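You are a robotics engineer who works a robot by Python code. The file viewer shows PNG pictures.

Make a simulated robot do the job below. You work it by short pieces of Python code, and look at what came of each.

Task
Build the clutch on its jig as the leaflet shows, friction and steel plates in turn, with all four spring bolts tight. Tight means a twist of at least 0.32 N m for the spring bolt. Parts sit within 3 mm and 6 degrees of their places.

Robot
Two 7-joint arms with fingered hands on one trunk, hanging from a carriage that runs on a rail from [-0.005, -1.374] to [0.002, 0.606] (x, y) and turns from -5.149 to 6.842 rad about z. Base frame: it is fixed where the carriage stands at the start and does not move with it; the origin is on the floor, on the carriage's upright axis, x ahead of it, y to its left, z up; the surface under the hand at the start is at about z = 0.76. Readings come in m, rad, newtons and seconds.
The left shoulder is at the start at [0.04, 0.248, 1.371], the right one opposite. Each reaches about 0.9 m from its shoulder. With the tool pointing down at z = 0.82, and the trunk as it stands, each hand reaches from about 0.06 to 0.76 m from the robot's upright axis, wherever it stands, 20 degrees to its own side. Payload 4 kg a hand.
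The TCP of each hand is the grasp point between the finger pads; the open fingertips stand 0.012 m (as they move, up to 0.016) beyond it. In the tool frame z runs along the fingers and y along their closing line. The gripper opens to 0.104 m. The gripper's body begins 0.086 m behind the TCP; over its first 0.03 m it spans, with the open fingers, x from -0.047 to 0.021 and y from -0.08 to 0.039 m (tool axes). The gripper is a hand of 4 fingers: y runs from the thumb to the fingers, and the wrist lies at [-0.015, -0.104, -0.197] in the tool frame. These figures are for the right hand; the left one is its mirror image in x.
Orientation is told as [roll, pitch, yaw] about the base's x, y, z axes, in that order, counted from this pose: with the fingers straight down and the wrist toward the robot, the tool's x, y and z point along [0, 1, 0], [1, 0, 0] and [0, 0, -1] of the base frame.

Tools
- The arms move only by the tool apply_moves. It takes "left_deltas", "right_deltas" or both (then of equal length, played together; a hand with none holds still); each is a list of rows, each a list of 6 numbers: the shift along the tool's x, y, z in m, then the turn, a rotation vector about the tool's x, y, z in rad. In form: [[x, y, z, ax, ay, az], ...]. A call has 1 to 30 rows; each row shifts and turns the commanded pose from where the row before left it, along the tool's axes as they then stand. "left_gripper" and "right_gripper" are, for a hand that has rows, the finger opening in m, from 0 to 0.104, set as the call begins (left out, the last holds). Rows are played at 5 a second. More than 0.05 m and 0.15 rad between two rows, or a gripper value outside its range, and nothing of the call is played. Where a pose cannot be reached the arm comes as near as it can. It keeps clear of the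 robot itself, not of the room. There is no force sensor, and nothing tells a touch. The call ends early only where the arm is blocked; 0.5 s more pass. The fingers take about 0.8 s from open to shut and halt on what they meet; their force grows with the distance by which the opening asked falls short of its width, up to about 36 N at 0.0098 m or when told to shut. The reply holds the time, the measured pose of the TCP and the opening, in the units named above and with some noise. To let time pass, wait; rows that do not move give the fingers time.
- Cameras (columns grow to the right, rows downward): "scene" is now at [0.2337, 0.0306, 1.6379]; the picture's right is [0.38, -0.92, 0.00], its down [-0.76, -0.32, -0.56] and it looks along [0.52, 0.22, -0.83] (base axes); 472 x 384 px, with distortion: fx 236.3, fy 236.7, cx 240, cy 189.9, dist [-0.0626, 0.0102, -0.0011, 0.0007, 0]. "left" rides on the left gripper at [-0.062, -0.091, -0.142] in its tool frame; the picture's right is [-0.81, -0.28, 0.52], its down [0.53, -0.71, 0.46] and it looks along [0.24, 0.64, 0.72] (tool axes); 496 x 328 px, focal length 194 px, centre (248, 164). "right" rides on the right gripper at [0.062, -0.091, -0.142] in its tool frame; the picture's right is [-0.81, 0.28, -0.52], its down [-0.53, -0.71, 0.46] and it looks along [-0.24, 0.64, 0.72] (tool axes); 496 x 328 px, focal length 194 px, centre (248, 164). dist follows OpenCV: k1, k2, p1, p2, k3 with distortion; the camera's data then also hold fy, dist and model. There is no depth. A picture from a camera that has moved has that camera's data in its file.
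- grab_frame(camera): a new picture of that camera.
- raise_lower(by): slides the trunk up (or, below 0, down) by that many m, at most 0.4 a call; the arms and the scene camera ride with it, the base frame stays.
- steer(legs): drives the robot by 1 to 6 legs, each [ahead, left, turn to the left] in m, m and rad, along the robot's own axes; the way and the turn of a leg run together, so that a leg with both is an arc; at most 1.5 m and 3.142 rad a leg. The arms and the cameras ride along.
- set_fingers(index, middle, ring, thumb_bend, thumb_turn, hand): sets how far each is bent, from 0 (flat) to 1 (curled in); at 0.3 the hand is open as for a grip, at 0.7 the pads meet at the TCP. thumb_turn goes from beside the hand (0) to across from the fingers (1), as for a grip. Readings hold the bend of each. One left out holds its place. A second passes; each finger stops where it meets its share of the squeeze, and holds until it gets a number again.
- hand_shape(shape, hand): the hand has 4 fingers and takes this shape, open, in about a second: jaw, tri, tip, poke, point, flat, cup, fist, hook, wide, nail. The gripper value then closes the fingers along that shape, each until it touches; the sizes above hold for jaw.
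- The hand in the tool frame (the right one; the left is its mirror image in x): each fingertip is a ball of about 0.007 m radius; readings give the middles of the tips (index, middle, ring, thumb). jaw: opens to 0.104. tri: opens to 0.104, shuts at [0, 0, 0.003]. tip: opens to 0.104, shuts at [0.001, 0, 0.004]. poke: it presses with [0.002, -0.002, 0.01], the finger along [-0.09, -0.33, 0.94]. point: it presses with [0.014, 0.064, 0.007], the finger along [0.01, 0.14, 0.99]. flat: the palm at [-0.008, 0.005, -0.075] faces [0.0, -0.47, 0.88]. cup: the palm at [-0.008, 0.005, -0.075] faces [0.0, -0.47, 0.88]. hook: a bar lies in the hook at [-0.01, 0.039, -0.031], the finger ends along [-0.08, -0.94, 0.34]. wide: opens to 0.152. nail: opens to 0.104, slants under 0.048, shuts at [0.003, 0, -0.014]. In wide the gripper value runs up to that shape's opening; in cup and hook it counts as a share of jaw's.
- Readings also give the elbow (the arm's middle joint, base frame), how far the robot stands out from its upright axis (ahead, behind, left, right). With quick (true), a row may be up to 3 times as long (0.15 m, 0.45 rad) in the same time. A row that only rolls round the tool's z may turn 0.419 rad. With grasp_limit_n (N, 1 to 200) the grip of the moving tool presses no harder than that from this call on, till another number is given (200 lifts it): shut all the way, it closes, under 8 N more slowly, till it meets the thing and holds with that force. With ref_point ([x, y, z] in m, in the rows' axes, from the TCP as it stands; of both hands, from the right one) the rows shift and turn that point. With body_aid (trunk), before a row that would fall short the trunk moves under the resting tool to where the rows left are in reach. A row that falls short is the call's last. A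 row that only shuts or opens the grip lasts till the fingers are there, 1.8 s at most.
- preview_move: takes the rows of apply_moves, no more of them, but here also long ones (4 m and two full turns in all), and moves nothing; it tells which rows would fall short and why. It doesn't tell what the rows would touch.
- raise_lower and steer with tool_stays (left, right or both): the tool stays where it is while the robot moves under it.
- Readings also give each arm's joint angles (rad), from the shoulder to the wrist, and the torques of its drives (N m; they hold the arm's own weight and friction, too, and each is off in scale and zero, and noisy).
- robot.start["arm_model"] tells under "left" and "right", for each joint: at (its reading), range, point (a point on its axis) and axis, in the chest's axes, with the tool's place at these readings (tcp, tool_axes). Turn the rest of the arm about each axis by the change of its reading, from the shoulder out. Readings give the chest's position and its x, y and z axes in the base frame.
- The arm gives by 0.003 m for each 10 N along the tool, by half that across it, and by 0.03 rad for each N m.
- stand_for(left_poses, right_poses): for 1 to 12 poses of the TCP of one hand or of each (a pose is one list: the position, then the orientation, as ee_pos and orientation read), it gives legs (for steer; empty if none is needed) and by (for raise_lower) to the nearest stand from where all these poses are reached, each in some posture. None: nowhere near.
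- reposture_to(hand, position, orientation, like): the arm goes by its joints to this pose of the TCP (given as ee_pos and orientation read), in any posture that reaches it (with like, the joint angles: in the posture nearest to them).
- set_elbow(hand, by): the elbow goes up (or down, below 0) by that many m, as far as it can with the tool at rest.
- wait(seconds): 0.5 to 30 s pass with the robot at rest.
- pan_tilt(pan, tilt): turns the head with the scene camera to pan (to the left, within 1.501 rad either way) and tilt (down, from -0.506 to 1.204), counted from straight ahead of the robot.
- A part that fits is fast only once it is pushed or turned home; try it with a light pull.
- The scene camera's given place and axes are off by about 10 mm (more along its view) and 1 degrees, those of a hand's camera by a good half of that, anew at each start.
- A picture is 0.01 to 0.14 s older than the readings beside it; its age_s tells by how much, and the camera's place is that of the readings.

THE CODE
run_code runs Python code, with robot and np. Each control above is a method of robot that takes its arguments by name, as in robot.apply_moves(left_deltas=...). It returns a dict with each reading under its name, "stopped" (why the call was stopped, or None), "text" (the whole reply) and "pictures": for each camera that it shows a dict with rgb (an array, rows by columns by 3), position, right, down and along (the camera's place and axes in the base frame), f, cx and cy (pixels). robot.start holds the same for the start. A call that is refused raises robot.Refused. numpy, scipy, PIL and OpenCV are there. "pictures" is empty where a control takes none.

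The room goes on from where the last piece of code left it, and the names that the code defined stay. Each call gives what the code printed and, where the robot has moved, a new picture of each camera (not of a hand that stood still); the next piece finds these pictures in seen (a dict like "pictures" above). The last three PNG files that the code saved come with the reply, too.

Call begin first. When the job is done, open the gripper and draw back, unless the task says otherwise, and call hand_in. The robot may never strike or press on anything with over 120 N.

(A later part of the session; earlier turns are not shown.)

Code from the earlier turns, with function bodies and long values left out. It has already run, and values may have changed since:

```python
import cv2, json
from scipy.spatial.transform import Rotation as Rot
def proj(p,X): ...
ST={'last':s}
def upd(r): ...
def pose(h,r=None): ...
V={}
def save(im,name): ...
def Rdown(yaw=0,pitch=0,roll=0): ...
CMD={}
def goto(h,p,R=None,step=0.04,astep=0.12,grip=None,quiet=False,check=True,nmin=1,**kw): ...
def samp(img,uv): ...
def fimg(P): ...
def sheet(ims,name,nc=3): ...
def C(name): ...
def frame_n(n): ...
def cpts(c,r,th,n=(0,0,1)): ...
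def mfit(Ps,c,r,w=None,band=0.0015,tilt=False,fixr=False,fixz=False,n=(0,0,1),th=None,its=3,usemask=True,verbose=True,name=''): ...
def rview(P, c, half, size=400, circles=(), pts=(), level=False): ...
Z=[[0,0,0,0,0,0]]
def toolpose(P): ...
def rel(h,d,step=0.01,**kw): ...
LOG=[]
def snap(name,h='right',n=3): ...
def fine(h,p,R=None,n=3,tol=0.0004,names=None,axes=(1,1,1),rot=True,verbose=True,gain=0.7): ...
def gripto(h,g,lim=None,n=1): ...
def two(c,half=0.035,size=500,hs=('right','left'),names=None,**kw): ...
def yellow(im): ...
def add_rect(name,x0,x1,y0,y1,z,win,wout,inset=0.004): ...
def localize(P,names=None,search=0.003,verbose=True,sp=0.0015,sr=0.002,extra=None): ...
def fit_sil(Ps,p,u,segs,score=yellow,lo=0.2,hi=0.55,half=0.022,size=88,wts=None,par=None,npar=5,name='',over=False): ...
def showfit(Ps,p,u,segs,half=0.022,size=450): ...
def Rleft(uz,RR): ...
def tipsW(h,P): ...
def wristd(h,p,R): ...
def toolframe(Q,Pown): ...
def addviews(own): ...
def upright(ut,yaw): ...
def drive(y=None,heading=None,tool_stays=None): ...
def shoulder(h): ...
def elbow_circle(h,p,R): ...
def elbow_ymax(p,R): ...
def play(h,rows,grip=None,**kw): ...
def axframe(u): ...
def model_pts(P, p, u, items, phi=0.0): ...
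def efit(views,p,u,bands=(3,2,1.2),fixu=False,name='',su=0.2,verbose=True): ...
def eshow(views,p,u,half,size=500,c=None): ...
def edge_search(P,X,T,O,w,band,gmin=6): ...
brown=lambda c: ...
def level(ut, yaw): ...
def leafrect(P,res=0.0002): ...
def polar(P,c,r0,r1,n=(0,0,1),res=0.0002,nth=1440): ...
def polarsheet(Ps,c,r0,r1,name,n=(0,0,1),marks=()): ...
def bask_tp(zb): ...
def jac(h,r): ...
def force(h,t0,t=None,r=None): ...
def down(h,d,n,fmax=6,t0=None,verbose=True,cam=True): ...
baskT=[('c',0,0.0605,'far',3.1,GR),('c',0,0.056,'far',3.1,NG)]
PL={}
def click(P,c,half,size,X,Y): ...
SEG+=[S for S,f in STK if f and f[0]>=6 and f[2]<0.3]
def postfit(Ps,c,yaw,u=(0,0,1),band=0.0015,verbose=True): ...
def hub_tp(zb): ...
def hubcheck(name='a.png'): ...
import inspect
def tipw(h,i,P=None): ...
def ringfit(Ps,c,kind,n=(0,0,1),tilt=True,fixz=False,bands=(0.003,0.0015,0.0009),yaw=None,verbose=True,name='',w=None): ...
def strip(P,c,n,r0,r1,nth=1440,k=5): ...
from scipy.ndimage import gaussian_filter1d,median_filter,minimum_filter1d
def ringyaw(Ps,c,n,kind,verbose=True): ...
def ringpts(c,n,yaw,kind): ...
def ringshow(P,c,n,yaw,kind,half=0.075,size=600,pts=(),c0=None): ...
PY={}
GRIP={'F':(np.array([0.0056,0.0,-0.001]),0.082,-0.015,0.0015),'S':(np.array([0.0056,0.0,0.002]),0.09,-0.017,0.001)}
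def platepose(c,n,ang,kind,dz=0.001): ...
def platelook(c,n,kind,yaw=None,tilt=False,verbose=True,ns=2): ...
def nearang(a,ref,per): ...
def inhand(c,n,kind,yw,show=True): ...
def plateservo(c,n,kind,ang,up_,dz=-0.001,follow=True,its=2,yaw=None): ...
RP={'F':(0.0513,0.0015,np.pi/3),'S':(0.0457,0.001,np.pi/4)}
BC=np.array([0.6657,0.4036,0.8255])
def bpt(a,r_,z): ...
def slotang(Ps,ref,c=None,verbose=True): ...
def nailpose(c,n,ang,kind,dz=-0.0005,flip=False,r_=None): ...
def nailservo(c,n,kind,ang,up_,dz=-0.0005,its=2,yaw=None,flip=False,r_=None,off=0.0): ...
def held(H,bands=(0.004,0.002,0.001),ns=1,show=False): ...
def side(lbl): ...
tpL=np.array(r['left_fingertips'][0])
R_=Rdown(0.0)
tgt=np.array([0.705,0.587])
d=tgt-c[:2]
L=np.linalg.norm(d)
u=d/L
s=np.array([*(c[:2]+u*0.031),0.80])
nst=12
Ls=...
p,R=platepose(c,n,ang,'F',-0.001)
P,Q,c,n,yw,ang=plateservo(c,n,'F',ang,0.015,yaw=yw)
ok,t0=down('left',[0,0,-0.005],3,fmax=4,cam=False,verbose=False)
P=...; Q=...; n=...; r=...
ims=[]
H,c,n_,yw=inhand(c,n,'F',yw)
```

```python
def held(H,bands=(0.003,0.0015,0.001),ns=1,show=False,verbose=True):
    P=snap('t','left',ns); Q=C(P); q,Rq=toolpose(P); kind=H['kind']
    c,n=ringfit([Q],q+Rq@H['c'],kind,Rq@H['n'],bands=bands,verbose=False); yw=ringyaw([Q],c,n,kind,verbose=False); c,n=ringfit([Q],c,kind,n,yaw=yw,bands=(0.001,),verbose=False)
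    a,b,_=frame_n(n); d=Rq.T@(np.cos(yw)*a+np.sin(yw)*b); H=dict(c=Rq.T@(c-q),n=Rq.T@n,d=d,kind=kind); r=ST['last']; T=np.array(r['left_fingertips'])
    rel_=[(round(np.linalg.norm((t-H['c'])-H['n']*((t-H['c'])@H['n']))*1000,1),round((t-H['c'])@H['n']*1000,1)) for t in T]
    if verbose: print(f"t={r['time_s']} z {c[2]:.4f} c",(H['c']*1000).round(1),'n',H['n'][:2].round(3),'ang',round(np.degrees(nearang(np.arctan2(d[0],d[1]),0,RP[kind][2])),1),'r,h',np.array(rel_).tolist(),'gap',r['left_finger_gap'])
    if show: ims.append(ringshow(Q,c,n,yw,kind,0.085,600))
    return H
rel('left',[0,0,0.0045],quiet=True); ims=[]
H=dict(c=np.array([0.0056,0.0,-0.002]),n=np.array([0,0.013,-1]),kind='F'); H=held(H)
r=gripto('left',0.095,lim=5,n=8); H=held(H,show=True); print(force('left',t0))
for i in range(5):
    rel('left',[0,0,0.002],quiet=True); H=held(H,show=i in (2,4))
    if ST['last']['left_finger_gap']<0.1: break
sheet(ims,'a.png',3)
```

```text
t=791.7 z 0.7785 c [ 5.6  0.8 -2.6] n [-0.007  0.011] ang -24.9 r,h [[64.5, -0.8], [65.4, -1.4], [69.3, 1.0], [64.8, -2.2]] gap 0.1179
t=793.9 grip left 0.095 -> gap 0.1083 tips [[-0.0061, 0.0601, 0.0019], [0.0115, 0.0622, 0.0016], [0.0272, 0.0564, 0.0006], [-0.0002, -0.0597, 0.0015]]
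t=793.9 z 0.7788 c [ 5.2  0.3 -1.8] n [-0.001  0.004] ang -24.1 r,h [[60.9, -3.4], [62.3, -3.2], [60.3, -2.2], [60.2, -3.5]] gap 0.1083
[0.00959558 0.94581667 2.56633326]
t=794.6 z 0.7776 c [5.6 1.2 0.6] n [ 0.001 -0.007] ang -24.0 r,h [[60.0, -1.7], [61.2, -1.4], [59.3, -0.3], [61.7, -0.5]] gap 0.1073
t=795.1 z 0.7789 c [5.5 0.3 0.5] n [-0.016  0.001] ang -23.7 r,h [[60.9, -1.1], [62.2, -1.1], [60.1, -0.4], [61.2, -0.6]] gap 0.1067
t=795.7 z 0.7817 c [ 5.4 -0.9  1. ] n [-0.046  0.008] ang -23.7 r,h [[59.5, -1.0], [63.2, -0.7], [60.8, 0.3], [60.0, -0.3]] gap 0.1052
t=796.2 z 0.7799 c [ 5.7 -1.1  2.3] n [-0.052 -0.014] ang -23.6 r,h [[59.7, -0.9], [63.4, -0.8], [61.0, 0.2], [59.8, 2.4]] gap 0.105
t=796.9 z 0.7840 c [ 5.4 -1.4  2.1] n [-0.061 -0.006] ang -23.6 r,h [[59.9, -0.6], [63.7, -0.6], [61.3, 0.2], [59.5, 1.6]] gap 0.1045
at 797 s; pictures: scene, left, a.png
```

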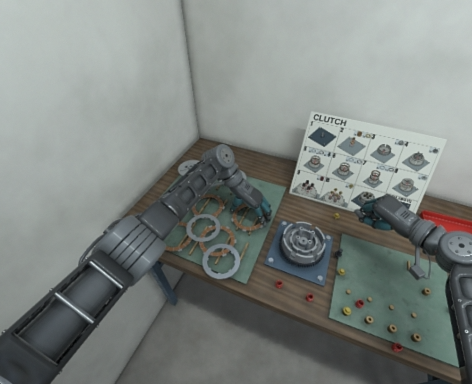

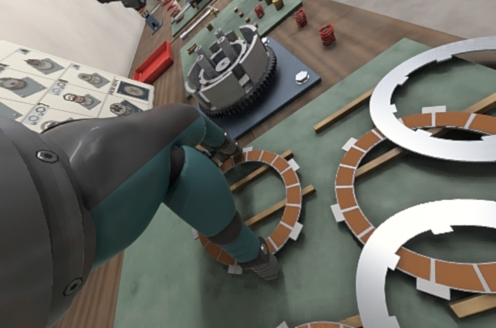

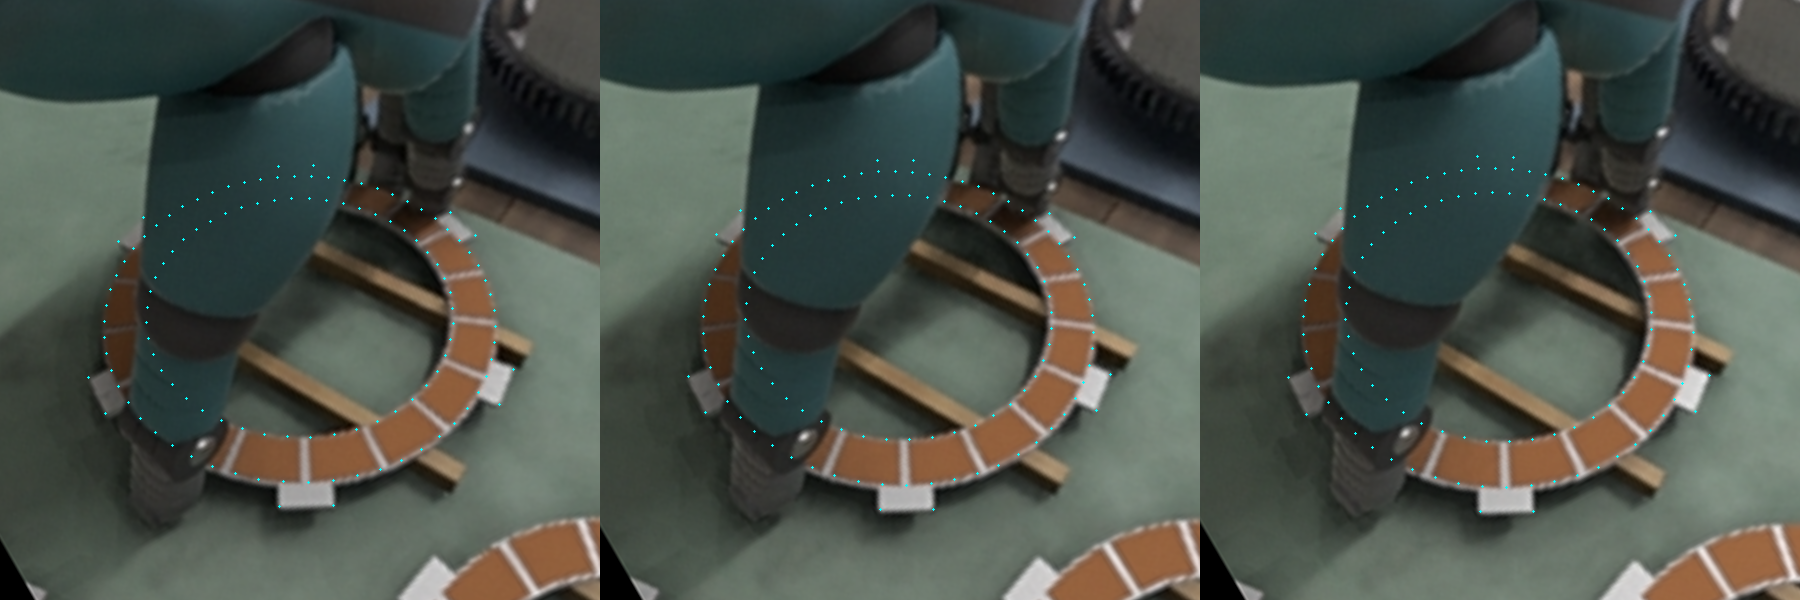

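```python
ims=[]
for i in range(6):
    r=upd(robot.wait(seconds=1.0)); H=held(H,show=i in (0,5)); print('   ',r['left_bend'],r['left_fingertips'][3])
    if ST['last']['left_finger_gap']<0.1: break
two(CMD['left'][0]+[0,0,0.02],0.09,600,hs=('right',))
sheet(ims,'a.png',3)
```

```text
t=797.9 z 0.7814 c [ 4.8 -6.8  6.7] n [ 0.001 -0.08 ] ang -23.3 r,h [[61.2, -3.3], [62.9, -2.4], [62.3, 2.3], [42.0, 6.0]] gap 0.0968
    [0.34, 0.33, 0.37, 0.32, 0.98] [0.0004, -0.0489, 0.0041]
at 798 s; pictures: scene, left, a.png
```

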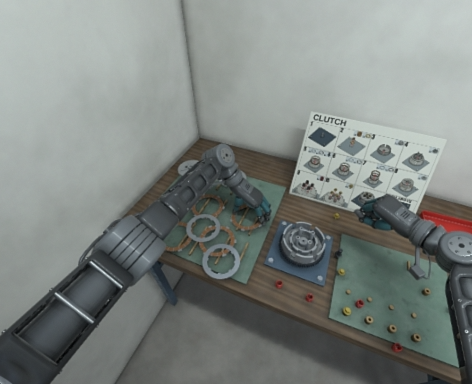

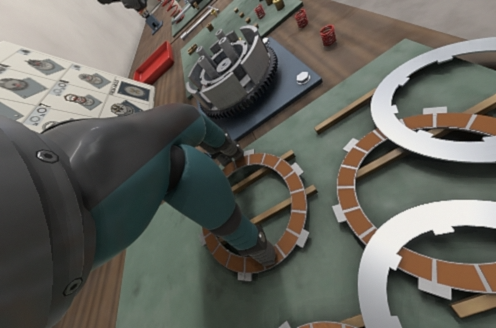

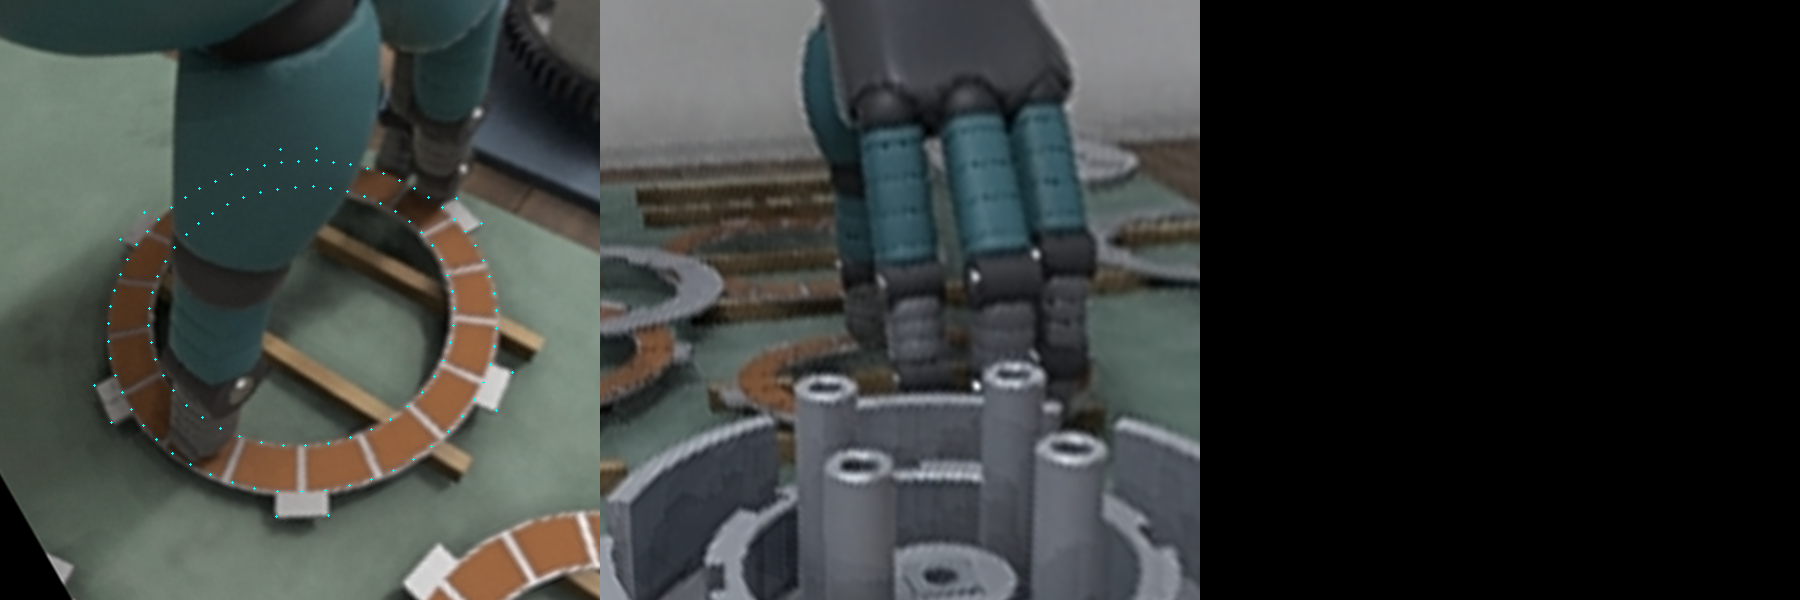

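```python
rel('left',[0,0,0.02],step=0.007,quiet=True); play('left',Z*3,grip=0.118,grasp_limit_n=200)
c=np.array([0.713,0.594,0.7785]); n=np.array([0,0,1.])
P=snap('t','left',2); Q=C(P); c,n=ringfit([Q],c,'F',tilt=False,bands=(0.006,0.003,0.0015)); yw=ringyaw([Q],c,n,'F')
GRIP['F']=(np.array([0.0056,0.0004,0.0022]),0.092,-0.015,0.0015)
P,Q,c,n,yw,ang=plateservo(c,n,'F',ang,0.022,dz=-0.0015,yaw=yw)
ok,t0=down('left',[0,0,-0.0055],4,fmax=4,cam=False,verbose=False)
P,Q,c,n,yw,ang=plateservo(c,n,'F',ang,0.0,dz=-0.0015,yaw=yw)
ims=[]; H=dict(c=np.array([0.0056,0.0,-0.001]),n=np.array([0,0.013,-1]),kind='F'); H=held(H)
r=gripto('left',0.10,lim=1.5,n=8); H=held(H,show=True); print(force('left',t0))
for i in range(3):
    rel('left',[0,0,0.002],quiet=True); H=held(H,show=i in (2,))
    if ST['last']['left_finger_gap']<0.102: break
for i in range(8):
    r=upd(robot.wait(seconds=1.5)); H=held(H,show=i==7)
    if ST['last']['left_finger_gap']<0.102: break
sheet(ims,'a.png',3)
```

```text
F c [0.7139 0.5973 0.7784] n [0. 0. 1.] pts 139 inl 0.8 rms 0.22
 yaw deg [5.59] -> 5.59
 F c [0.7138 0.5974 0.7786] n [0. 0. 1.] pts 125 inl 0.84 rms 0.19
  err [ 0.1  7.1 -5.9] [-1.  2. 17.] yaw 5.61
 F c [0.7151 0.5974 0.7786] n [0. 0. 1.] pts 122 inl 0.81 rms 0.2
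  err [ 0.6  0.7 -0.3] [-2.  2.  7.] yaw 5.59
 F c [0.7145 0.5982 0.7793] n [0. 0. 1.] pts 124 inl 0.83 rms 0.18
  err [ 0.1  0.2 -0.5] [-1.  3.  1.] yaw 5.77
 F c [0.7147 0.5976 0.777 ] n [0. 0. 1.] pts 101 inl 0.86 rms 0.2
  err [-0.3 -0.  -2.4] [-2.  2. -1.] yaw 5.54
 F c [0.7141 0.5972 0.7782] n [0. 0. 1.] pts 82 inl 0.85 rms 0.2
  err [ 0.  -0.5  0.8] [-1.  3. -2.] yaw 5.48
 F c [0.7132 0.5983 0.7784] n [0. 0. 1.] pts 85 inl 0.85 rms 0.21
  err [-0.3  0.9  0.4] [-1. -0. -2.] yaw 5.47
t=805.0 z 0.7766 c [5.6 0.7 0.6] n [ 0.006 -0.008] ang -25.1 r,h [[65.6, 0.9], [65.5, 0.3], [69.3, 4.8], [67.9, 4.5]] gap 0.1177
t=807.2 grip left 0.1 -> gap 0.107 tips [[-0.0066, 0.059, 0.0019], [0.0102, 0.0603, 0.0031], [0.0272, 0.0556, -0.001], [-0.0002, -0.0619, 0.001]]
t=807.2 z 0.7777 c [ 5.1 -0.7 -0.6] n [-0.008 -0.009] ang -24.2 r,h [[60.8, -3.0], [61.1, -4.3], [60.4, -0.3], [61.5, -1.0]] gap 0.107
[0.17989344 0.30959584 0.80154335]
t=808.0 z 0.7751 c [5.4 1.2 3.8] n [ 0.03  -0.035] ang -24.9 r,h [[59.1, -0.5], [59.3, -1.2], [58.7, 3.6], [62.5, 4.4]] gap 0.107
t=808.6 z 0.7792 c [5.4 0.7 2.9] n [ 0.014 -0.029] ang -24.7 r,h [[59.6, -0.8], [59.8, -1.8], [59.2, 2.6], [62.1, 3.2]] gap 0.107
t=809.2 z 0.7820 c [ 5.1 -0.9 -0.4] n [-0.012 -0.013] ang -24.2 r,h [[61.0, -2.9], [61.4, -4.3], [60.7, -0.4], [60.5, -0.9]] gap 0.107
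t=810.7 z 0.7820 c [ 5.1 -1.  -0.4] n [-0.009 -0.01 ] ang -24.2 r,h [[61.2, -2.7], [61.5, -4.1], [60.8, -0.1], [60.4, -1.1]] gap 0.107
t=812.2 z 0.7823 c [ 5.  -1.  -0.6] n [-0.015 -0.009] ang -24.2 r,h [[61.1, -2.9], [61.5, -4.4], [60.8, -0.5], [60.5, -1.4]] gap 0.107
t=813.7 z 0.7779 c [5.5 1.3 3.9] n [ 0.011 -0.035] ang -24.7 r,h [[59.0, -0.2], [59.2, -1.3], [58.6, 3.2], [62.7, 4.6]] gap 0.107
t=815.2 z 0.7820 c [ 5.1 -1.  -0.3] n [-0.01  -0.009] ang -24.2 r,h [[61.1, -2.6], [61.4, -4.0], [60.7, 0.0], [60.5, -1.1]] gap 0.107
t=816.7 z 0.7820 c [ 5.1 -0.9 -0.4] n [-0.013 -0.012] ang -24.2 r,h [[61.0, -2.8], [61.4, -4.3], [60.7, -0.3], [60.5, -0.9]] gap 0.107
t=818.2 z 0.7822 c [ 5.  -1.  -0.5] n [-0.014 -0.009] ang -24.2 r,h [[61.1, -2.8], [61.5, -4.2], [60.8, -0.3], [60.5, -1.3]] gap 0.107
t=819.7 z 0.7820 c [ 5.1 -0.9 -0.3] n [-0.013 -0.011] ang -24.2 r,h [[61.0, -2.7], [61.4, -4.1], [60.7, -0.2], [60.5, -0.9]] gap 0.107
t=821.2 z 0.7820 c [ 5.1 -0.9 -0.3] n [-0.014 -0.009] ang -24.2 r,h [[61.0, -2.6], [61.4, -4.1], [60.7, -0.2], [60.6, -1.1]] gap 0.107
at 821 s; pictures: scene, left, a.png
```

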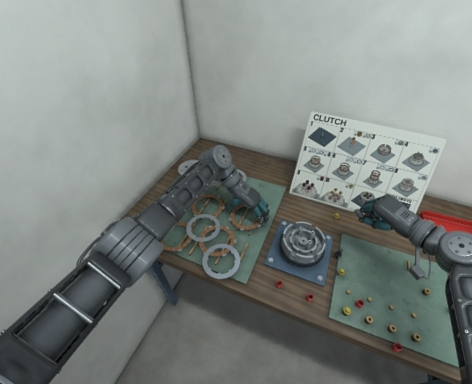

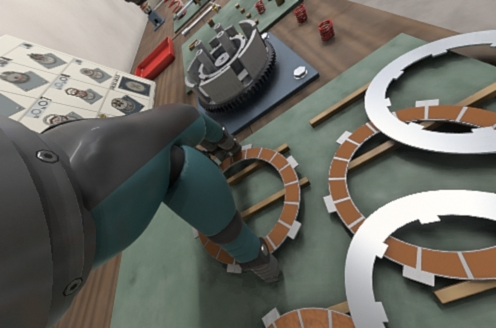

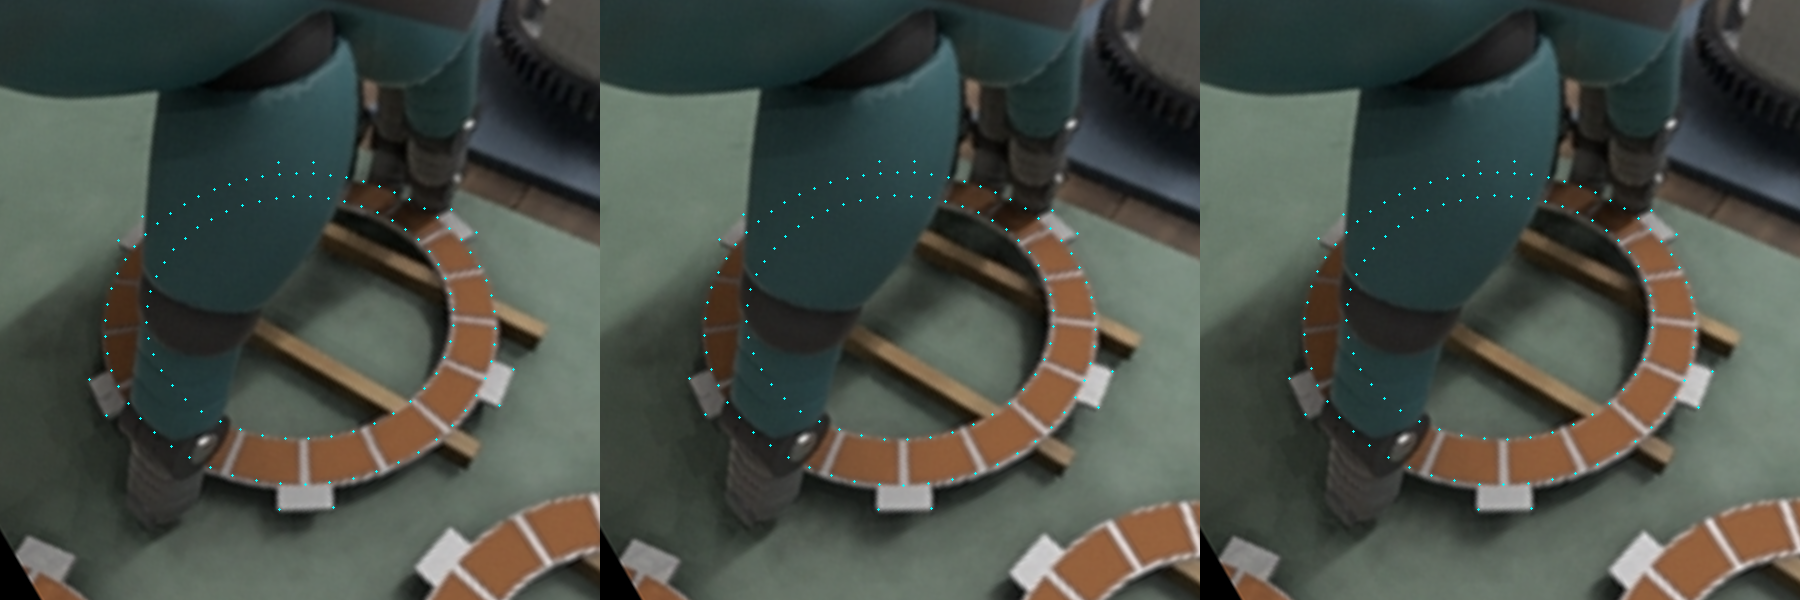

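```python
src=inspect.getsource(ringfit).replace("(col[:,0]>70)","(col[:,0]>32)").replace("(col[:,1]>85)","(col[:,1]>60)")
exec(src)
def edges_local(P,c,r,w,band,th,n=(0,0,1),usemask=True):
    I=fimg(P); rs=np.linspace(-band,band,max(15,int(band*2/0.0001)+1))
    pts=np.stack([cpts(c,r+x,th,n) for x in rs],1); uv=proj(P,pts.reshape(-1,3))
    S=samp(I,uv).reshape(len(th),len(rs),3); uv=uv.reshape(len(th),len(rs),2)
    G=-(S[:,2:]-S[:,:-2])/(S.mean((1,2))[:,None,None]+10)
    gr=np.linalg.norm(G,axis=2) if w is None else G@np.array(w,float)
    k=gr.argmax(1); gm=gr.max(1); i=np.arange(len(th))
    ok=(k>0)&(k<gr.shape[1]-1)&(gm>0.25*np.median(gm))&(gm>0)
    kk=np.clip(k,1,gr.shape[1]-2); den=gr[i,kk-1]-2*gr[i,kk]+gr[i,kk+1]
    off=np.where(den<0,0.5*(gr[i,kk-1]-gr[i,kk+1])/np.where(den<0,den,1),0)
    e=uv[i,kk+1]+off[:,None]*(uv[i,kk+2]-uv[i,kk])/2
    ok&=(e[:,0]>2)&(e[:,0]<P['rgb'].shape[1]-3)&(e[:,1]>2)&(e[:,1]<P['rgb'].shape[0]-3)
    return e[ok],ok
exec(src.replace('edges(P','edges_local(P'))
for i in range(5): H=held(H)
Pk=[P for P in LOG if P.get('hand')=='right' and 707<P['rd']['time_s']<710][-1]; Pk=C(Pk) if 'dv' in Pk else localize(Pk)
Pl=[P for P in LOG if P.get('hand')=='left' and 779<P['rd']['time_s']<782][-1]; Pl=localize(Pl)
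Pr=localize(snap('r7','right',4))
vw=[(Pk,baskT),(Pl,baskT),(Pr,baskT)]
pb,ub=efit(vw,BC,np.array([0,0,1.]),name='basket',bands=(2,1.2,1.0)); slotang([Pk,Pl,Pr],-16.6,pb)
for v in vw:
    x=mfit([v[0]],pb,0.0605,(1,1,1),band=0.001,fixr=True,fixz=True,usemask=False); x=mfit([v[0]],pb,0.056,(-1,-1,-1),band=0.001,fixr=True,fixz=True,usemask=False)
sheet(eshow(vw,pb,ub,0.075,520),'a.png',3)
```

```text
t=821.2 z 0.7822 c [ 5.  -1.1 -0.5] n [-0.011 -0.007] ang -24.1 r,h [[61.2, -2.7], [61.6, -4.1], [60.9, -0.2], [60.4, -1.5]] gap 0.107
t=821.2 z 0.7822 c [ 5.  -1.1 -0.6] n [-0.011 -0.007] ang -24.2 r,h [[61.2, -2.7], [61.6, -4.1], [60.9, -0.2], [60.4, -1.5]] gap 0.107
t=821.2 z 0.7823 c [ 5.  -1.1 -0.6] n [-0.011 -0.006] ang -24.2 r,h [[61.2, -2.8], [61.6, -4.2], [60.9, -0.2], [60.4, -1.6]] gap 0.107
t=821.2 z 0.7823 c [ 5.  -1.2 -0.6] n [-0.007 -0.005] ang -24.2 r,h [[61.3, -2.7], [61.7, -4.1], [61.0, -0.0], [60.3, -1.7]] gap 0.107
t=821.2 z 0.7821 c [ 5.1 -1.  -0.4] n [-0.013 -0.015] ang -24.2 r,h [[61.1, -3.1], [61.4, -4.5], [60.7, -0.5], [60.5, -0.9]] gap 0.107
loc right [] 35 dv [-0.5  0.8  0.5  0.1 -1.8 -1.9] sd [0.1  0.06 0.1  0.43 0.72 0.38] med res 0.33
loc left [] 29 dv [-1.2 -0.5  0.6  2.9 -1.7  1.3] sd [0.1  0.06 0.09 0.48 0.77 0.4 ] med res 0.39
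loc right [] 21 dv [-1.3  1.   2.1 -0.7 -0.5  0.3] sd [0.33 0.18 0.33 0.68 0.78 1.06] med res 0.42
basket p [0.6656 0.4036 0.8259] u [ 0.    -0.002  1.   ] n 452 inl 0.8
slot angle [(np.float64(-16.6), np.float64(2.81)), (np.float64(-16.45), np.float64(2.96)), (np.float64(-16.4), np.float64(2.55))]
 c [0.6656 0.4037 0.8259] r 0.0605 tilt [0. 0.] views 1 pts 58 inl 0.97 rms 0.13
 c [0.6656 0.4037 0.8259] r 0.056 tilt [0. 0.] views 1 pts 60 inl 0.93 rms 0.16
 c [0.6656 0.4034 0.8259] r 0.0605 tilt [0. 0.] views 1 pts 56 inl 0.88 rms 0.17
 c [0.6656 0.4042 0.8259] r 0.056 tilt [0. 0.] views 1 pts 31 inl 0.81 rms 0.19
 c [0.6652 0.4036 0.8259] r 0.0605 tilt [0. 0.] views 1 pts 44 inl 0.8 rms 0.2
 c [0.6654 0.4038 0.8259] r 0.056 tilt [0. 0.] views 1 pts 50 inl 0.9 rms 0.2
at 821 s; pictures: a.png
```

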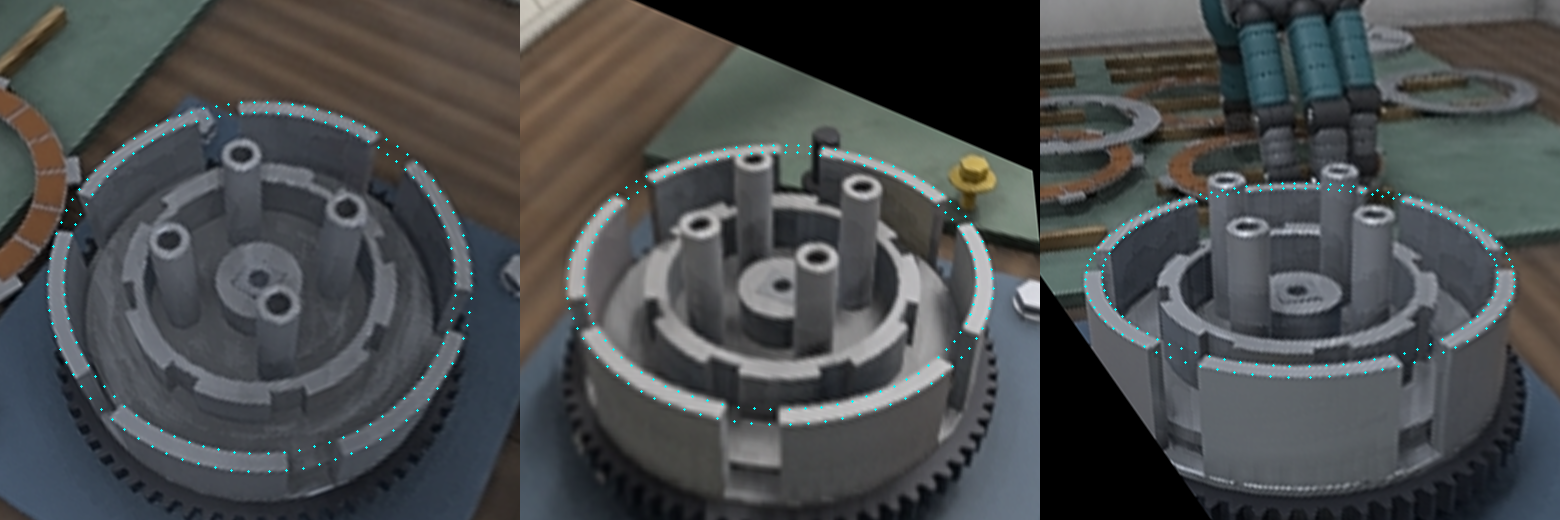

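```python
BC=np.array([0.6656,0.4037,0.8259]); SL=np.radians(-16.5)
def holdpose(H,ct_,ywt,toolyaw):
    per=RP[H['kind']][2]; n=H['n']/np.linalg.norm(H['n']); d=H['d']-n*(H['d']@n); d/=np.linalg.norm(d)
    a0=np.arctan2(d[0],d[1]); a=nearang(ywt,toolyaw+a0,per)
    A=np.stack([d,np.cross(n,d),n],1); dw=np.array([np.cos(a),np.sin(a),0]); B=np.stack([dw,np.cross([0,0,1.],dw),[0,0,1.]],1)
    R=B@A.T; return np.array(ct_)-R@H['c'],R
def platetwo(H,show=True,hs=('left','right'),verbose=True):
    Qs={h:localize(snap('k'+h,h,2),verbose=False) for h in hs}; q,Rq=toolpose(V['kleft']); kind=H['kind']; per=RP[kind][2]
    c0,n0,d0=q+Rq@H['c'],Rq@H['n'],Rq@H['d']; y0=np.arctan2(d0[1],d0[0]); Ps=list(Qs.values())
    c,n=ringfit(Ps,c0,kind,n0,yaw=y0,bands=(0.002,0.0012,0.0009),verbose=verbose); ys=[nearang(ringyaw([P],c,n,kind,verbose=False),y0,per) for P in Ps]
    if verbose: print('   pred',c0.round(4),n0[:2].round(3),round(np.degrees(y0),2),'yaws',np.degrees(ys).round(2),'lm',[V['k'+h]['nlm'] for h in hs])
    good=[y for y in ys if abs(y-y0)<0.03]; yw=np.mean(good) if good else y0
    if show: ims.extend(ringshow(P,c,n,yw,kind,0.085,700) for P in Ps)
    return c,n,yw,Qs
def carry(p,R,step=0.01,astep=0.05): return goto('left',p,R,step=step,astep=astep,quiet=True)
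H=held(H)
carry(CMD['left'][0]+[0,0,0.02],None,0.005); H=held(H)
carry(CMD['left'][0]+[0,0,0.062],None,0.01); H=held(H)
p,R=holdpose(H,[BC[0],BC[1],0.866],SL,-0.91); print(p,wristd('left',p,R))
carry(p,R,0.015,0.06); H=held(H)
ims=[]; c,n,yw,Qs=platetwo(H); sheet(ims,'a.png',2)
```

```text
t=821.2 z 0.7822 c [ 5.  -1.1 -0.5] n [-0.007 -0.005] ang -24.2 r,h [[61.2, -2.6], [61.6, -3.9], [60.9, 0.1], [60.3, -1.6]] gap 0.107
t=822.5 z 0.8045 c [ 5.1 -1.1 -0.1] n [-0.002 -0.009] ang -24.3 r,h [[61.2, -2.6], [61.5, -3.8], [60.8, 0.3], [60.4, -1.0]] gap 0.107
t=824.4 z 0.8675 c [ 5.  -0.8 -0.4] n [-0.018 -0.017] ang -24.3 r,h [[60.9, -3.1], [61.3, -4.6], [60.6, -0.8], [60.7, -0.6]] gap 0.107
[0.66210795 0.39997151 0.86571308] 0.5784017361143732
t=827.7 z 0.8679 c [ 5.  -1.  -0.2] n [-0.006 -0.015] ang -24.3 r,h [[61.0, -2.9], [61.4, -4.3], [60.8, -0.2], [60.5, -0.7]] gap 0.107
 F c [0.664  0.4007 0.8675] n [ 0.012 -0.     1.   ] pts 226 inl 0.79 rms 0.2
   pred [0.6642 0.4007 0.8673] [0.005 0.005] 43.33 yaws [43.43 44.08] lm [13, 8]
at 828 s; pictures: scene, left, a.png
```

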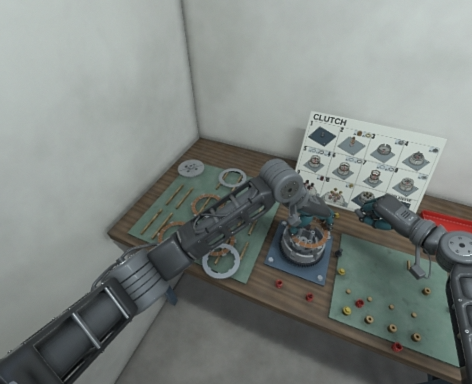

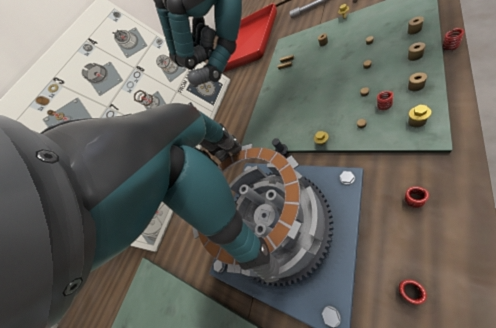

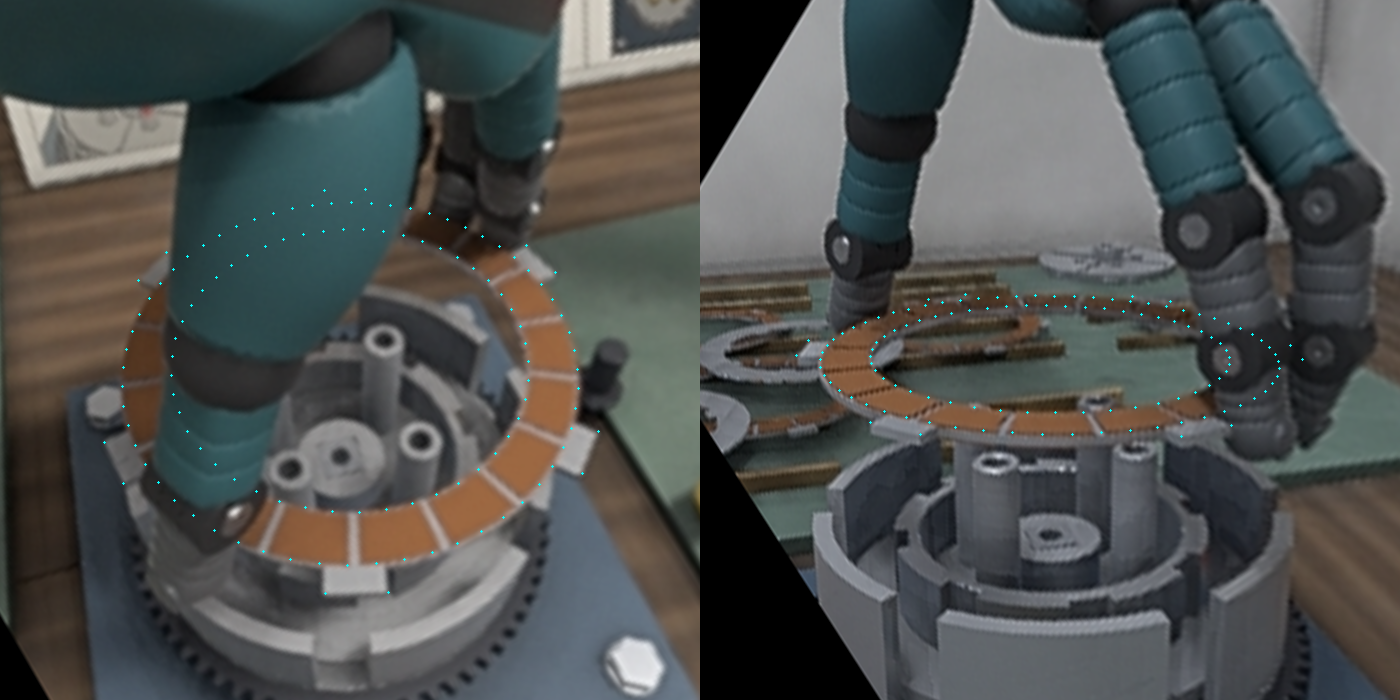

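```python
def alignplate(H,ct_,ywt,n_it=4,tol=0.0003,show=False):
    per=RP[H['kind']][2]
    for i in range(n_it+1):
        c,n,yw,Qs=platetwo(H,show=False,verbose=False); q,Rq=toolpose(V['kleft']); d0=Rq@H['d']; y0=np.arctan2(d0[1],d0[0])
        yl=nearang(ringyaw([Qs['left']],c,n,H['kind'],verbose=False),y0,per); yl=yl if abs(yl-y0)<0.02 else y0
        e=np.array(ct_)-c; a=np.cross(n,[0,0,1.]); a[2]=nearang(ywt,yl,per)-yl
        print('  err',(e*1000).round(2),'rot',(a*1000).round(0),'pred diff',((q+Rq@H['c']-c)*1000).round(1),'yaws',np.degrees([y0,yl,yw]).round(2))
        if i==n_it or (np.abs(e[:2]).max()<tol and abs(e[2])<0.0008 and abs(a[2])<0.004 and np.abs(a[:2]).max()<0.015): break
        assert np.abs(e).max()<0.012 and np.abs(a).max()<0.1
        if np.abs(a[:2]).max()<0.01: a[:2]=0
        if abs(a[2])<0.003: a[2]=0
        D=Rot.from_rotvec(a*0.8).as_matrix(); p0,R0_=CMD['left']; cc=p0+R0_@H['c']; g=0.7 if np.abs(e).max()<0.002 else 0.9
        goto('left',cc+e*g+D@(p0-cc),D@R0_,step=0.005,quiet=True,check=False)
    if show: ims.extend(ringshow(P,c,n,yw,H['kind'],0.085,700) for P in Qs.values())
    return c,n,yl,Qs
rel('left',[0.0016,0.003,0],quiet=True)
rel('left',[0,0,-0.024],step=0.006,quiet=True); H=held(H)
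ims=[]; c,n,yw,Qs=alignplate(H,[BC[0],BC[1],0.838],SL,n_it=5,show=True); sheet(ims,'a.png',2); H=held(H)
```

```text
t=829.5 z 0.8439 c [ 5.  -1.1 -0.2] n [-0.012 -0.012] ang -24.1 r,h [[61.2, -2.7], [61.5, -4.1], [60.9, -0.1], [60.4, -0.9]] gap 0.107
  err [-0.48  0.29 -6.06] rot [ -2. -10.   1.] pred diff [0.2 0.1 0.1] yaws [43.43 43.46 43.74]
  err [-0.27 -0.86 -0.43] rot [-0. -5.  1.] pred diff [-0.1  0.   0.2] yaws [43.42 43.43 43.73]
  err [-0.14 -0.4   0.01] rot [-1. -9. -0.] pred diff [ 0.2 -0.1  0. ] yaws [43.45 43.51 43.85]
  err [-0.13  0.01 -0.13] rot [-2. -9. -0.] pred diff [ 0.2 -0.  -0. ] yaws [43.46 43.5  43.82]
t=830.9 z 0.8383 c [ 5.  -1.2 -0.3] n [-0.01  -0.011] ang -24.1 r,h [[61.3, -2.8], [61.7, -4.2], [61.0, -0.2], [60.3, -1.1]] gap 0.107
at 831 s; pictures: scene, left, a.png
```

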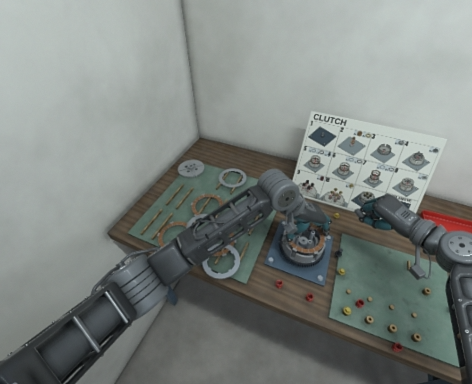

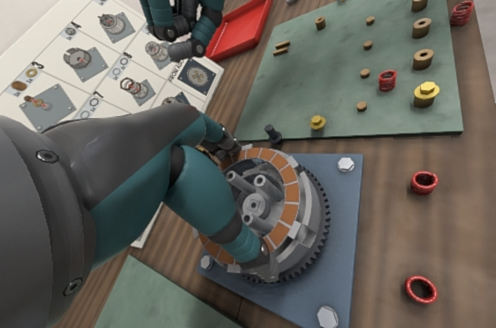

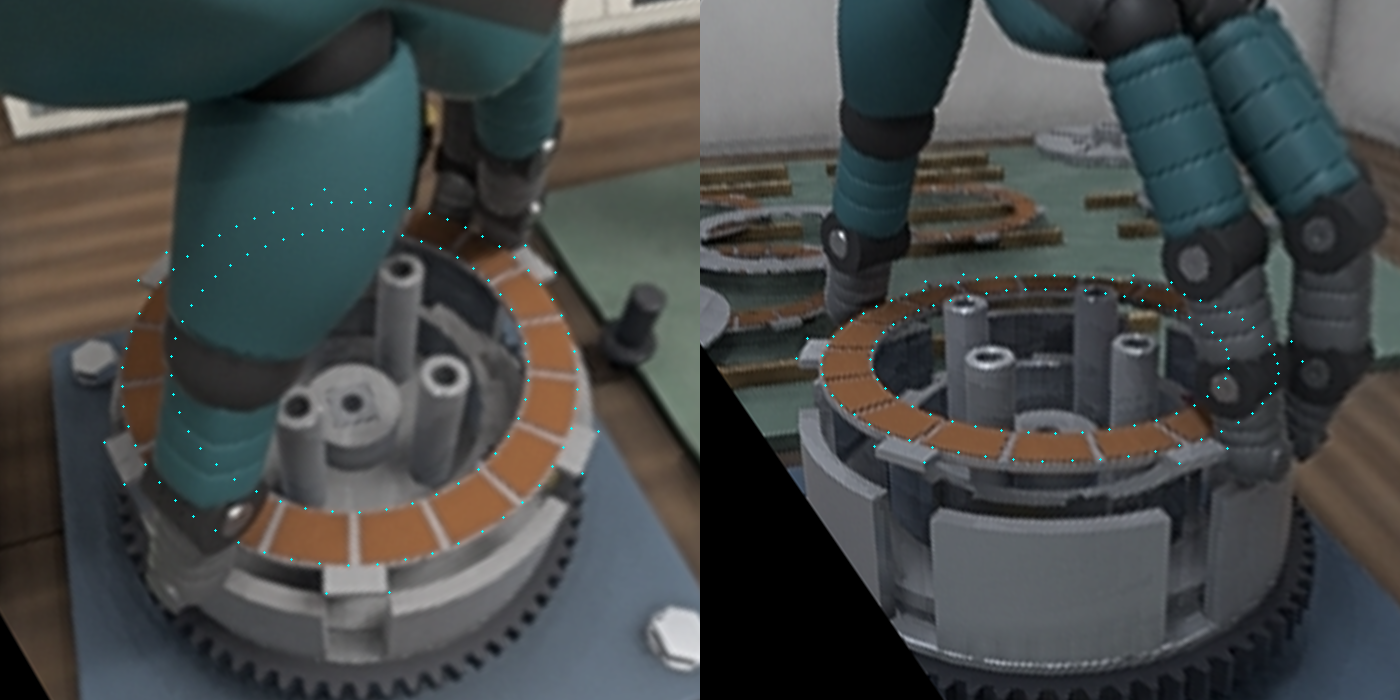

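```python
ims=[]; c,n,yw,Qs=alignplate(H,[BC[0],BC[1],0.8368],SL,n_it=3)
r=play('left',Z*4,grip=0.13,grasp_limit_n=200)
rel('left',[0,0,0.02],quiet=True)
Q=two(BC-[0,0,0.005],0.085,700,hs=('left','right')); sheet(ims,'a.png',2)
```

```text
err [-0.05  0.01 -1.47] rot [-1. -9.  0.] pred diff [ 0.2  0.  -0. ] yaws [43.5  43.48 43.78]
  err [-0.11 -0.25 -0.91] rot [-3. -7. -1.] pred diff [ 0.2 -0.1 -0.2] yaws [43.48 43.58 43.94]
  err [-0.69  0.9   0.12] rot [ 2. -6.  2.] pred diff [-0.2  0.2  0.4] yaws [43.49 43.41 43.7 ]
  err [-0.34  0.1  -0.09] rot [-1. -7.  1.] pred diff [-0.  0. -0.] yaws [43.47 43.43 43.78]
at 835 s; pictures: scene, left, a.png
```

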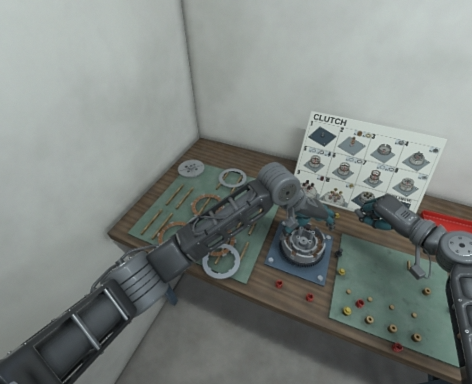

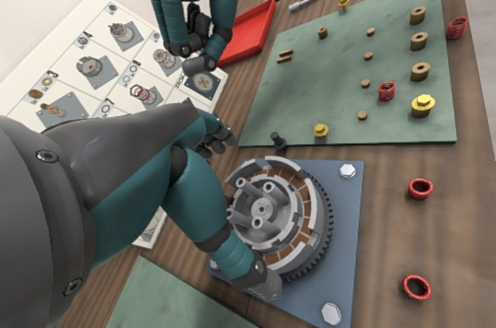

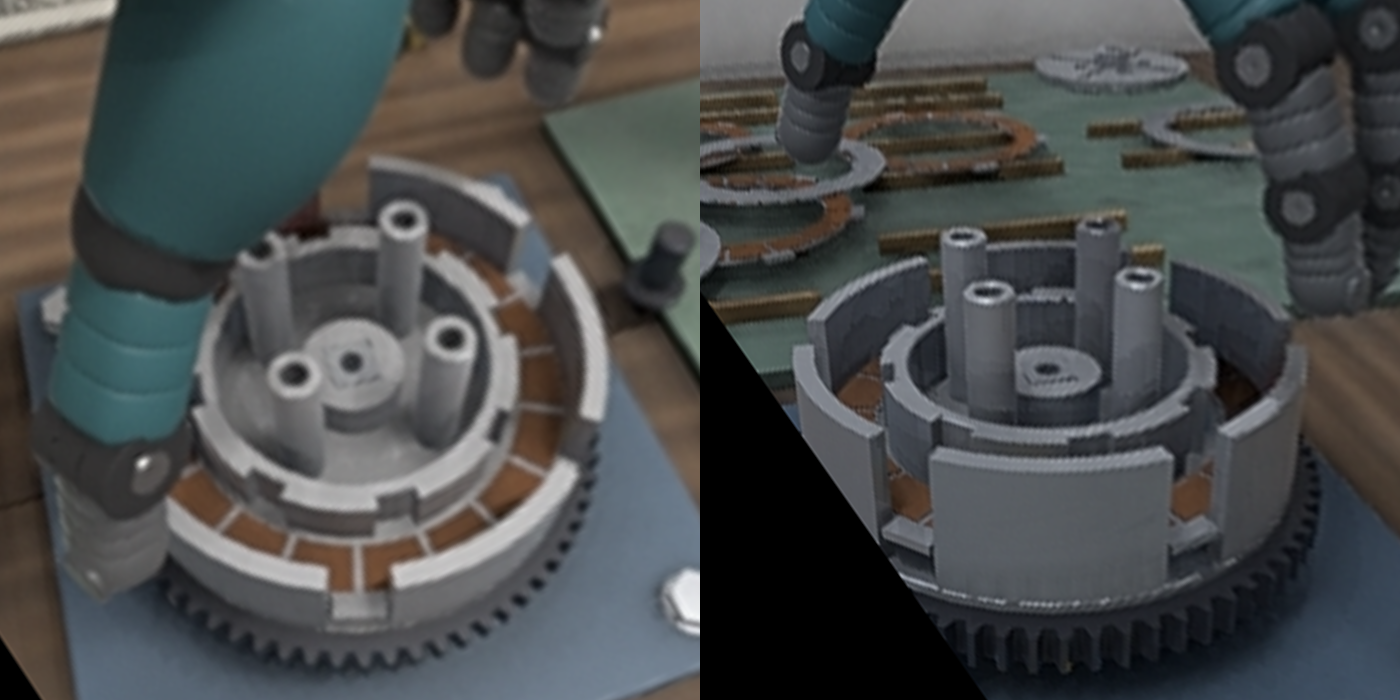

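```python
hubT=[('c',0,0.0343,'far',3.1,(-1,-1,-1)),('c',0,0.0395,'far',3.1,(1,1,1))]
vw=[(Pk,hubT),(Q['left'],hubT),(Q['right'],hubT),(Pl,hubT)]
HC,hu=efit(vw,[0.6653,0.4036,0.8202],np.array([0,0,1.]),name='drum',bands=(1.5,1.2,1.0))
pc,hy=postfit([Pk,Q['left'],Q['right'],Pl],[0.6652,0.4036,0.8464],0.0)
def grooveang(Ps,ref,c,verbose=True):
    out=[]; a=np.arange(1440)/4.
    for P in Ps:
        S,ok=strip(P,c,(0,0,1),0.0375,0.0388); g=np.log(S.mean(1)+5); d=(np.roll(g,-2)-np.roll(g,2))*ok; f=lambda x: np.interp(x%360,a,d,period=360); best=[]
        for s in np.arange(ref-6,ref+6,0.05):
            A=s+45*np.arange(8); best.append((np.clip(-f(A-6.8),-0.05,0.1).sum()+np.clip(f(A+6.8),-0.05,0.1).sum(),s))
        b=np.array(best); sm=gaussian_filter1d(b[:,0],8); out.append((float(b[sm.argmax(),1].round(2)),float(sm.max().round(2))))
    if verbose: print('groove',out)
    return out
grooveang([Pk,Q['left'],Q['right'],Pl],0,HC); slotang([Q['left'],Q['right']],-16.5)
polarsheet([Pk,Q['left'],Q['right'],Pl],HC,0.032,0.043,'b.png',marks=[45*k+s*6.8 for k in range(8) for s in (-1,1)])
for S in SEG:
    if S['name']=='stick': print(S['A'].round(4),S['B'].round(4),S['n'])
```

```text
drum p [0.6653 0.4033 0.82  ] u [-0.018 -0.004  1.   ] n 386 inl 0.66
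posts [3, 3, 3, 2] [0.6647 0.4034 0.8457] yaw deg -3.26 res 0.23
groove [(-3.75, 1.3), (-3.0, 1.5), (-3.6, 1.07), (-3.2, 1.53)]
slot angle [(np.float64(-16.55), np.float64(1.62)), (np.float64(-16.1), np.float64(1.84))]
[0.655  0.6128 0.776 ] [0.759  0.6128 0.776 ] [0. 1. 0.]
[0.654 0.569 0.776] [0.758  0.5688 0.776 ] [0. 1. 0.]
[0.564  0.5613 0.776 ] [0.617 0.561 0.776] [0. 1. 0.]
[0.522  0.6213 0.776 ] [0.616  0.6209 0.776 ] [0. 1. 0.]
[0.519  0.7067 0.776 ] [0.621  0.7059 0.776 ] [0. 1. 0.]
[0.519  0.7506 0.776 ] [0.621  0.7503 0.776 ] [0. 1. 0.]
[0.52  0.844 0.776] [0.622  0.8428 0.776 ] [0. 1. 0.]
[0.694  0.8867 0.776 ] [0.759  0.8866 0.776 ] [0. 1. 0.]
[0.655 0.843 0.776] [0.759  0.8428 0.776 ] [0. 1. 0.]
[0.664  0.7579 0.776 ] [0.741  0.7579 0.776 ] [0. 1. 0.]
[0.724  0.6968 0.776 ] [0.755  0.6982 0.776 ] [0. 1. 0.]
[0.795  0.7576 0.776 ] [0.886  0.7578 0.776 ] [0. 1. 0.]
[0.794 0.698 0.776] [0.886  0.6977 0.776 ] [0. 1. 0.]
at 835 s; pictures: b.png
```

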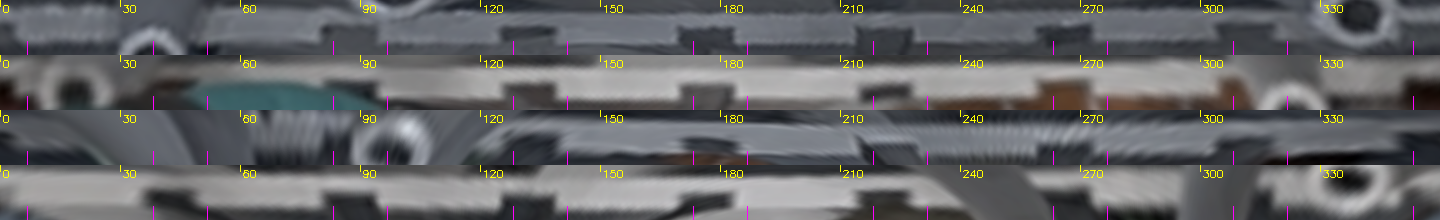

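```python
HC=np.array([0.6653,0.4034,0.820]); GR=np.radians(-3.3)
STK=[(0.610,0.650,0.761),(0.566,0.650,0.761),(0.558,0.515,0.622),(0.618,0.517,0.622),(0.7035,0.515,0.625),(0.7475,0.515,0.625),(0.840,0.516,0.626),(0.884,0.516,0.626),(0.884,0.65,0.761),(0.840,0.65,0.761),(0.755,0.65,0.761),(0.695,0.65,0.758),(0.755,0.79,0.89),(0.695,0.79,0.89)]
ONMAT={k:PY[k] for k in ('FA','FB','FC','SA','SB')}; ONMAT['SC']=(PL['SC'][:3],np.array([0,0,1.]),0.0)
def obst(skip):
    L=[]
    for y,x0,x1 in STK:
        xs=np.arange(x0,x1,0.001)
        for dy in (-0.003,0,0.003): L.append(np.stack([xs,0*xs+y+dy,0*xs+0.776],1))
    for k,(c,n,yw) in ONMAT.items():
        if k in skip: continue
        th=np.linspace(0,2*np.pi,300)
        for r_ in np.linspace(0.043 if k[0]=='F' else 0.037,0.0544,5): L.append(cpts(c,r_,th,n))
        if k[0]=='F':
            for r_ in (0.057,0.06): L.append(cpts(c,r_,(yw+np.arange(6)[:,None]*np.pi/3+np.linspace(-0.1,0.1,7)).ravel(),n))
    return np.vstack(L)
from scipy.spatial import cKDTree
TO=np.array([[-6,65,-0.5],[11,65.5,0],[27,66,-3.3],[0.2,-66,-2]])/1000; TC=np.array([[-6.4,58.5,2.3],[10.7,60,3],[27.2,55.6,0],[0,-61,1.2]])/1000; RB=np.array([7,7,7,8])/1000
def spots(k,dz=-0.0012,angs=None):
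    c,n,yw=ONMAT[k]; kd=cKDTree(obst([k])); out=[]
    if angs is None: angs=np.arange(-130,110,4) if k[0]=='S' else np.degrees(yw)+30+60*np.arange(-3,2)
    for a in angs:
        p,R=platepose(c,n,np.radians(a),k[0],dz); cl=np.full(4,1.)
        for s in np.linspace(0,1,4):
            for up_ in (0,0.002,0.005):
                T=p+(TO*(1-s)+TC*s)@R.T+[0,0,up_]; cl=np.minimum(cl,kd.query(T)[0]-RB)
        out.append((round(float(a),1),(cl*1000).round(1).tolist(),round(wristd('left',p,R),3)))
    return out
for o in spots('SB',-0.002):
    if min(o[1])>-2: print(o)
```

```text
(-114.0, [6.9, 10.4, 17.5, -1.0], np.float64(0.648))
(-110.0, [7.0, 12.6, 14.9, 3.3], np.float64(0.643))
(-106.0, [7.6, 15.3, 10.9, 6.1], np.float64(0.637))
(-102.0, [8.9, 18.4, 6.8, 2.1], np.float64(0.632))
(-98.0, [10.7, 19.4, 2.8, -1.8], np.float64(0.626))
at 835 s; pictures: none, as the robot has not moved
```

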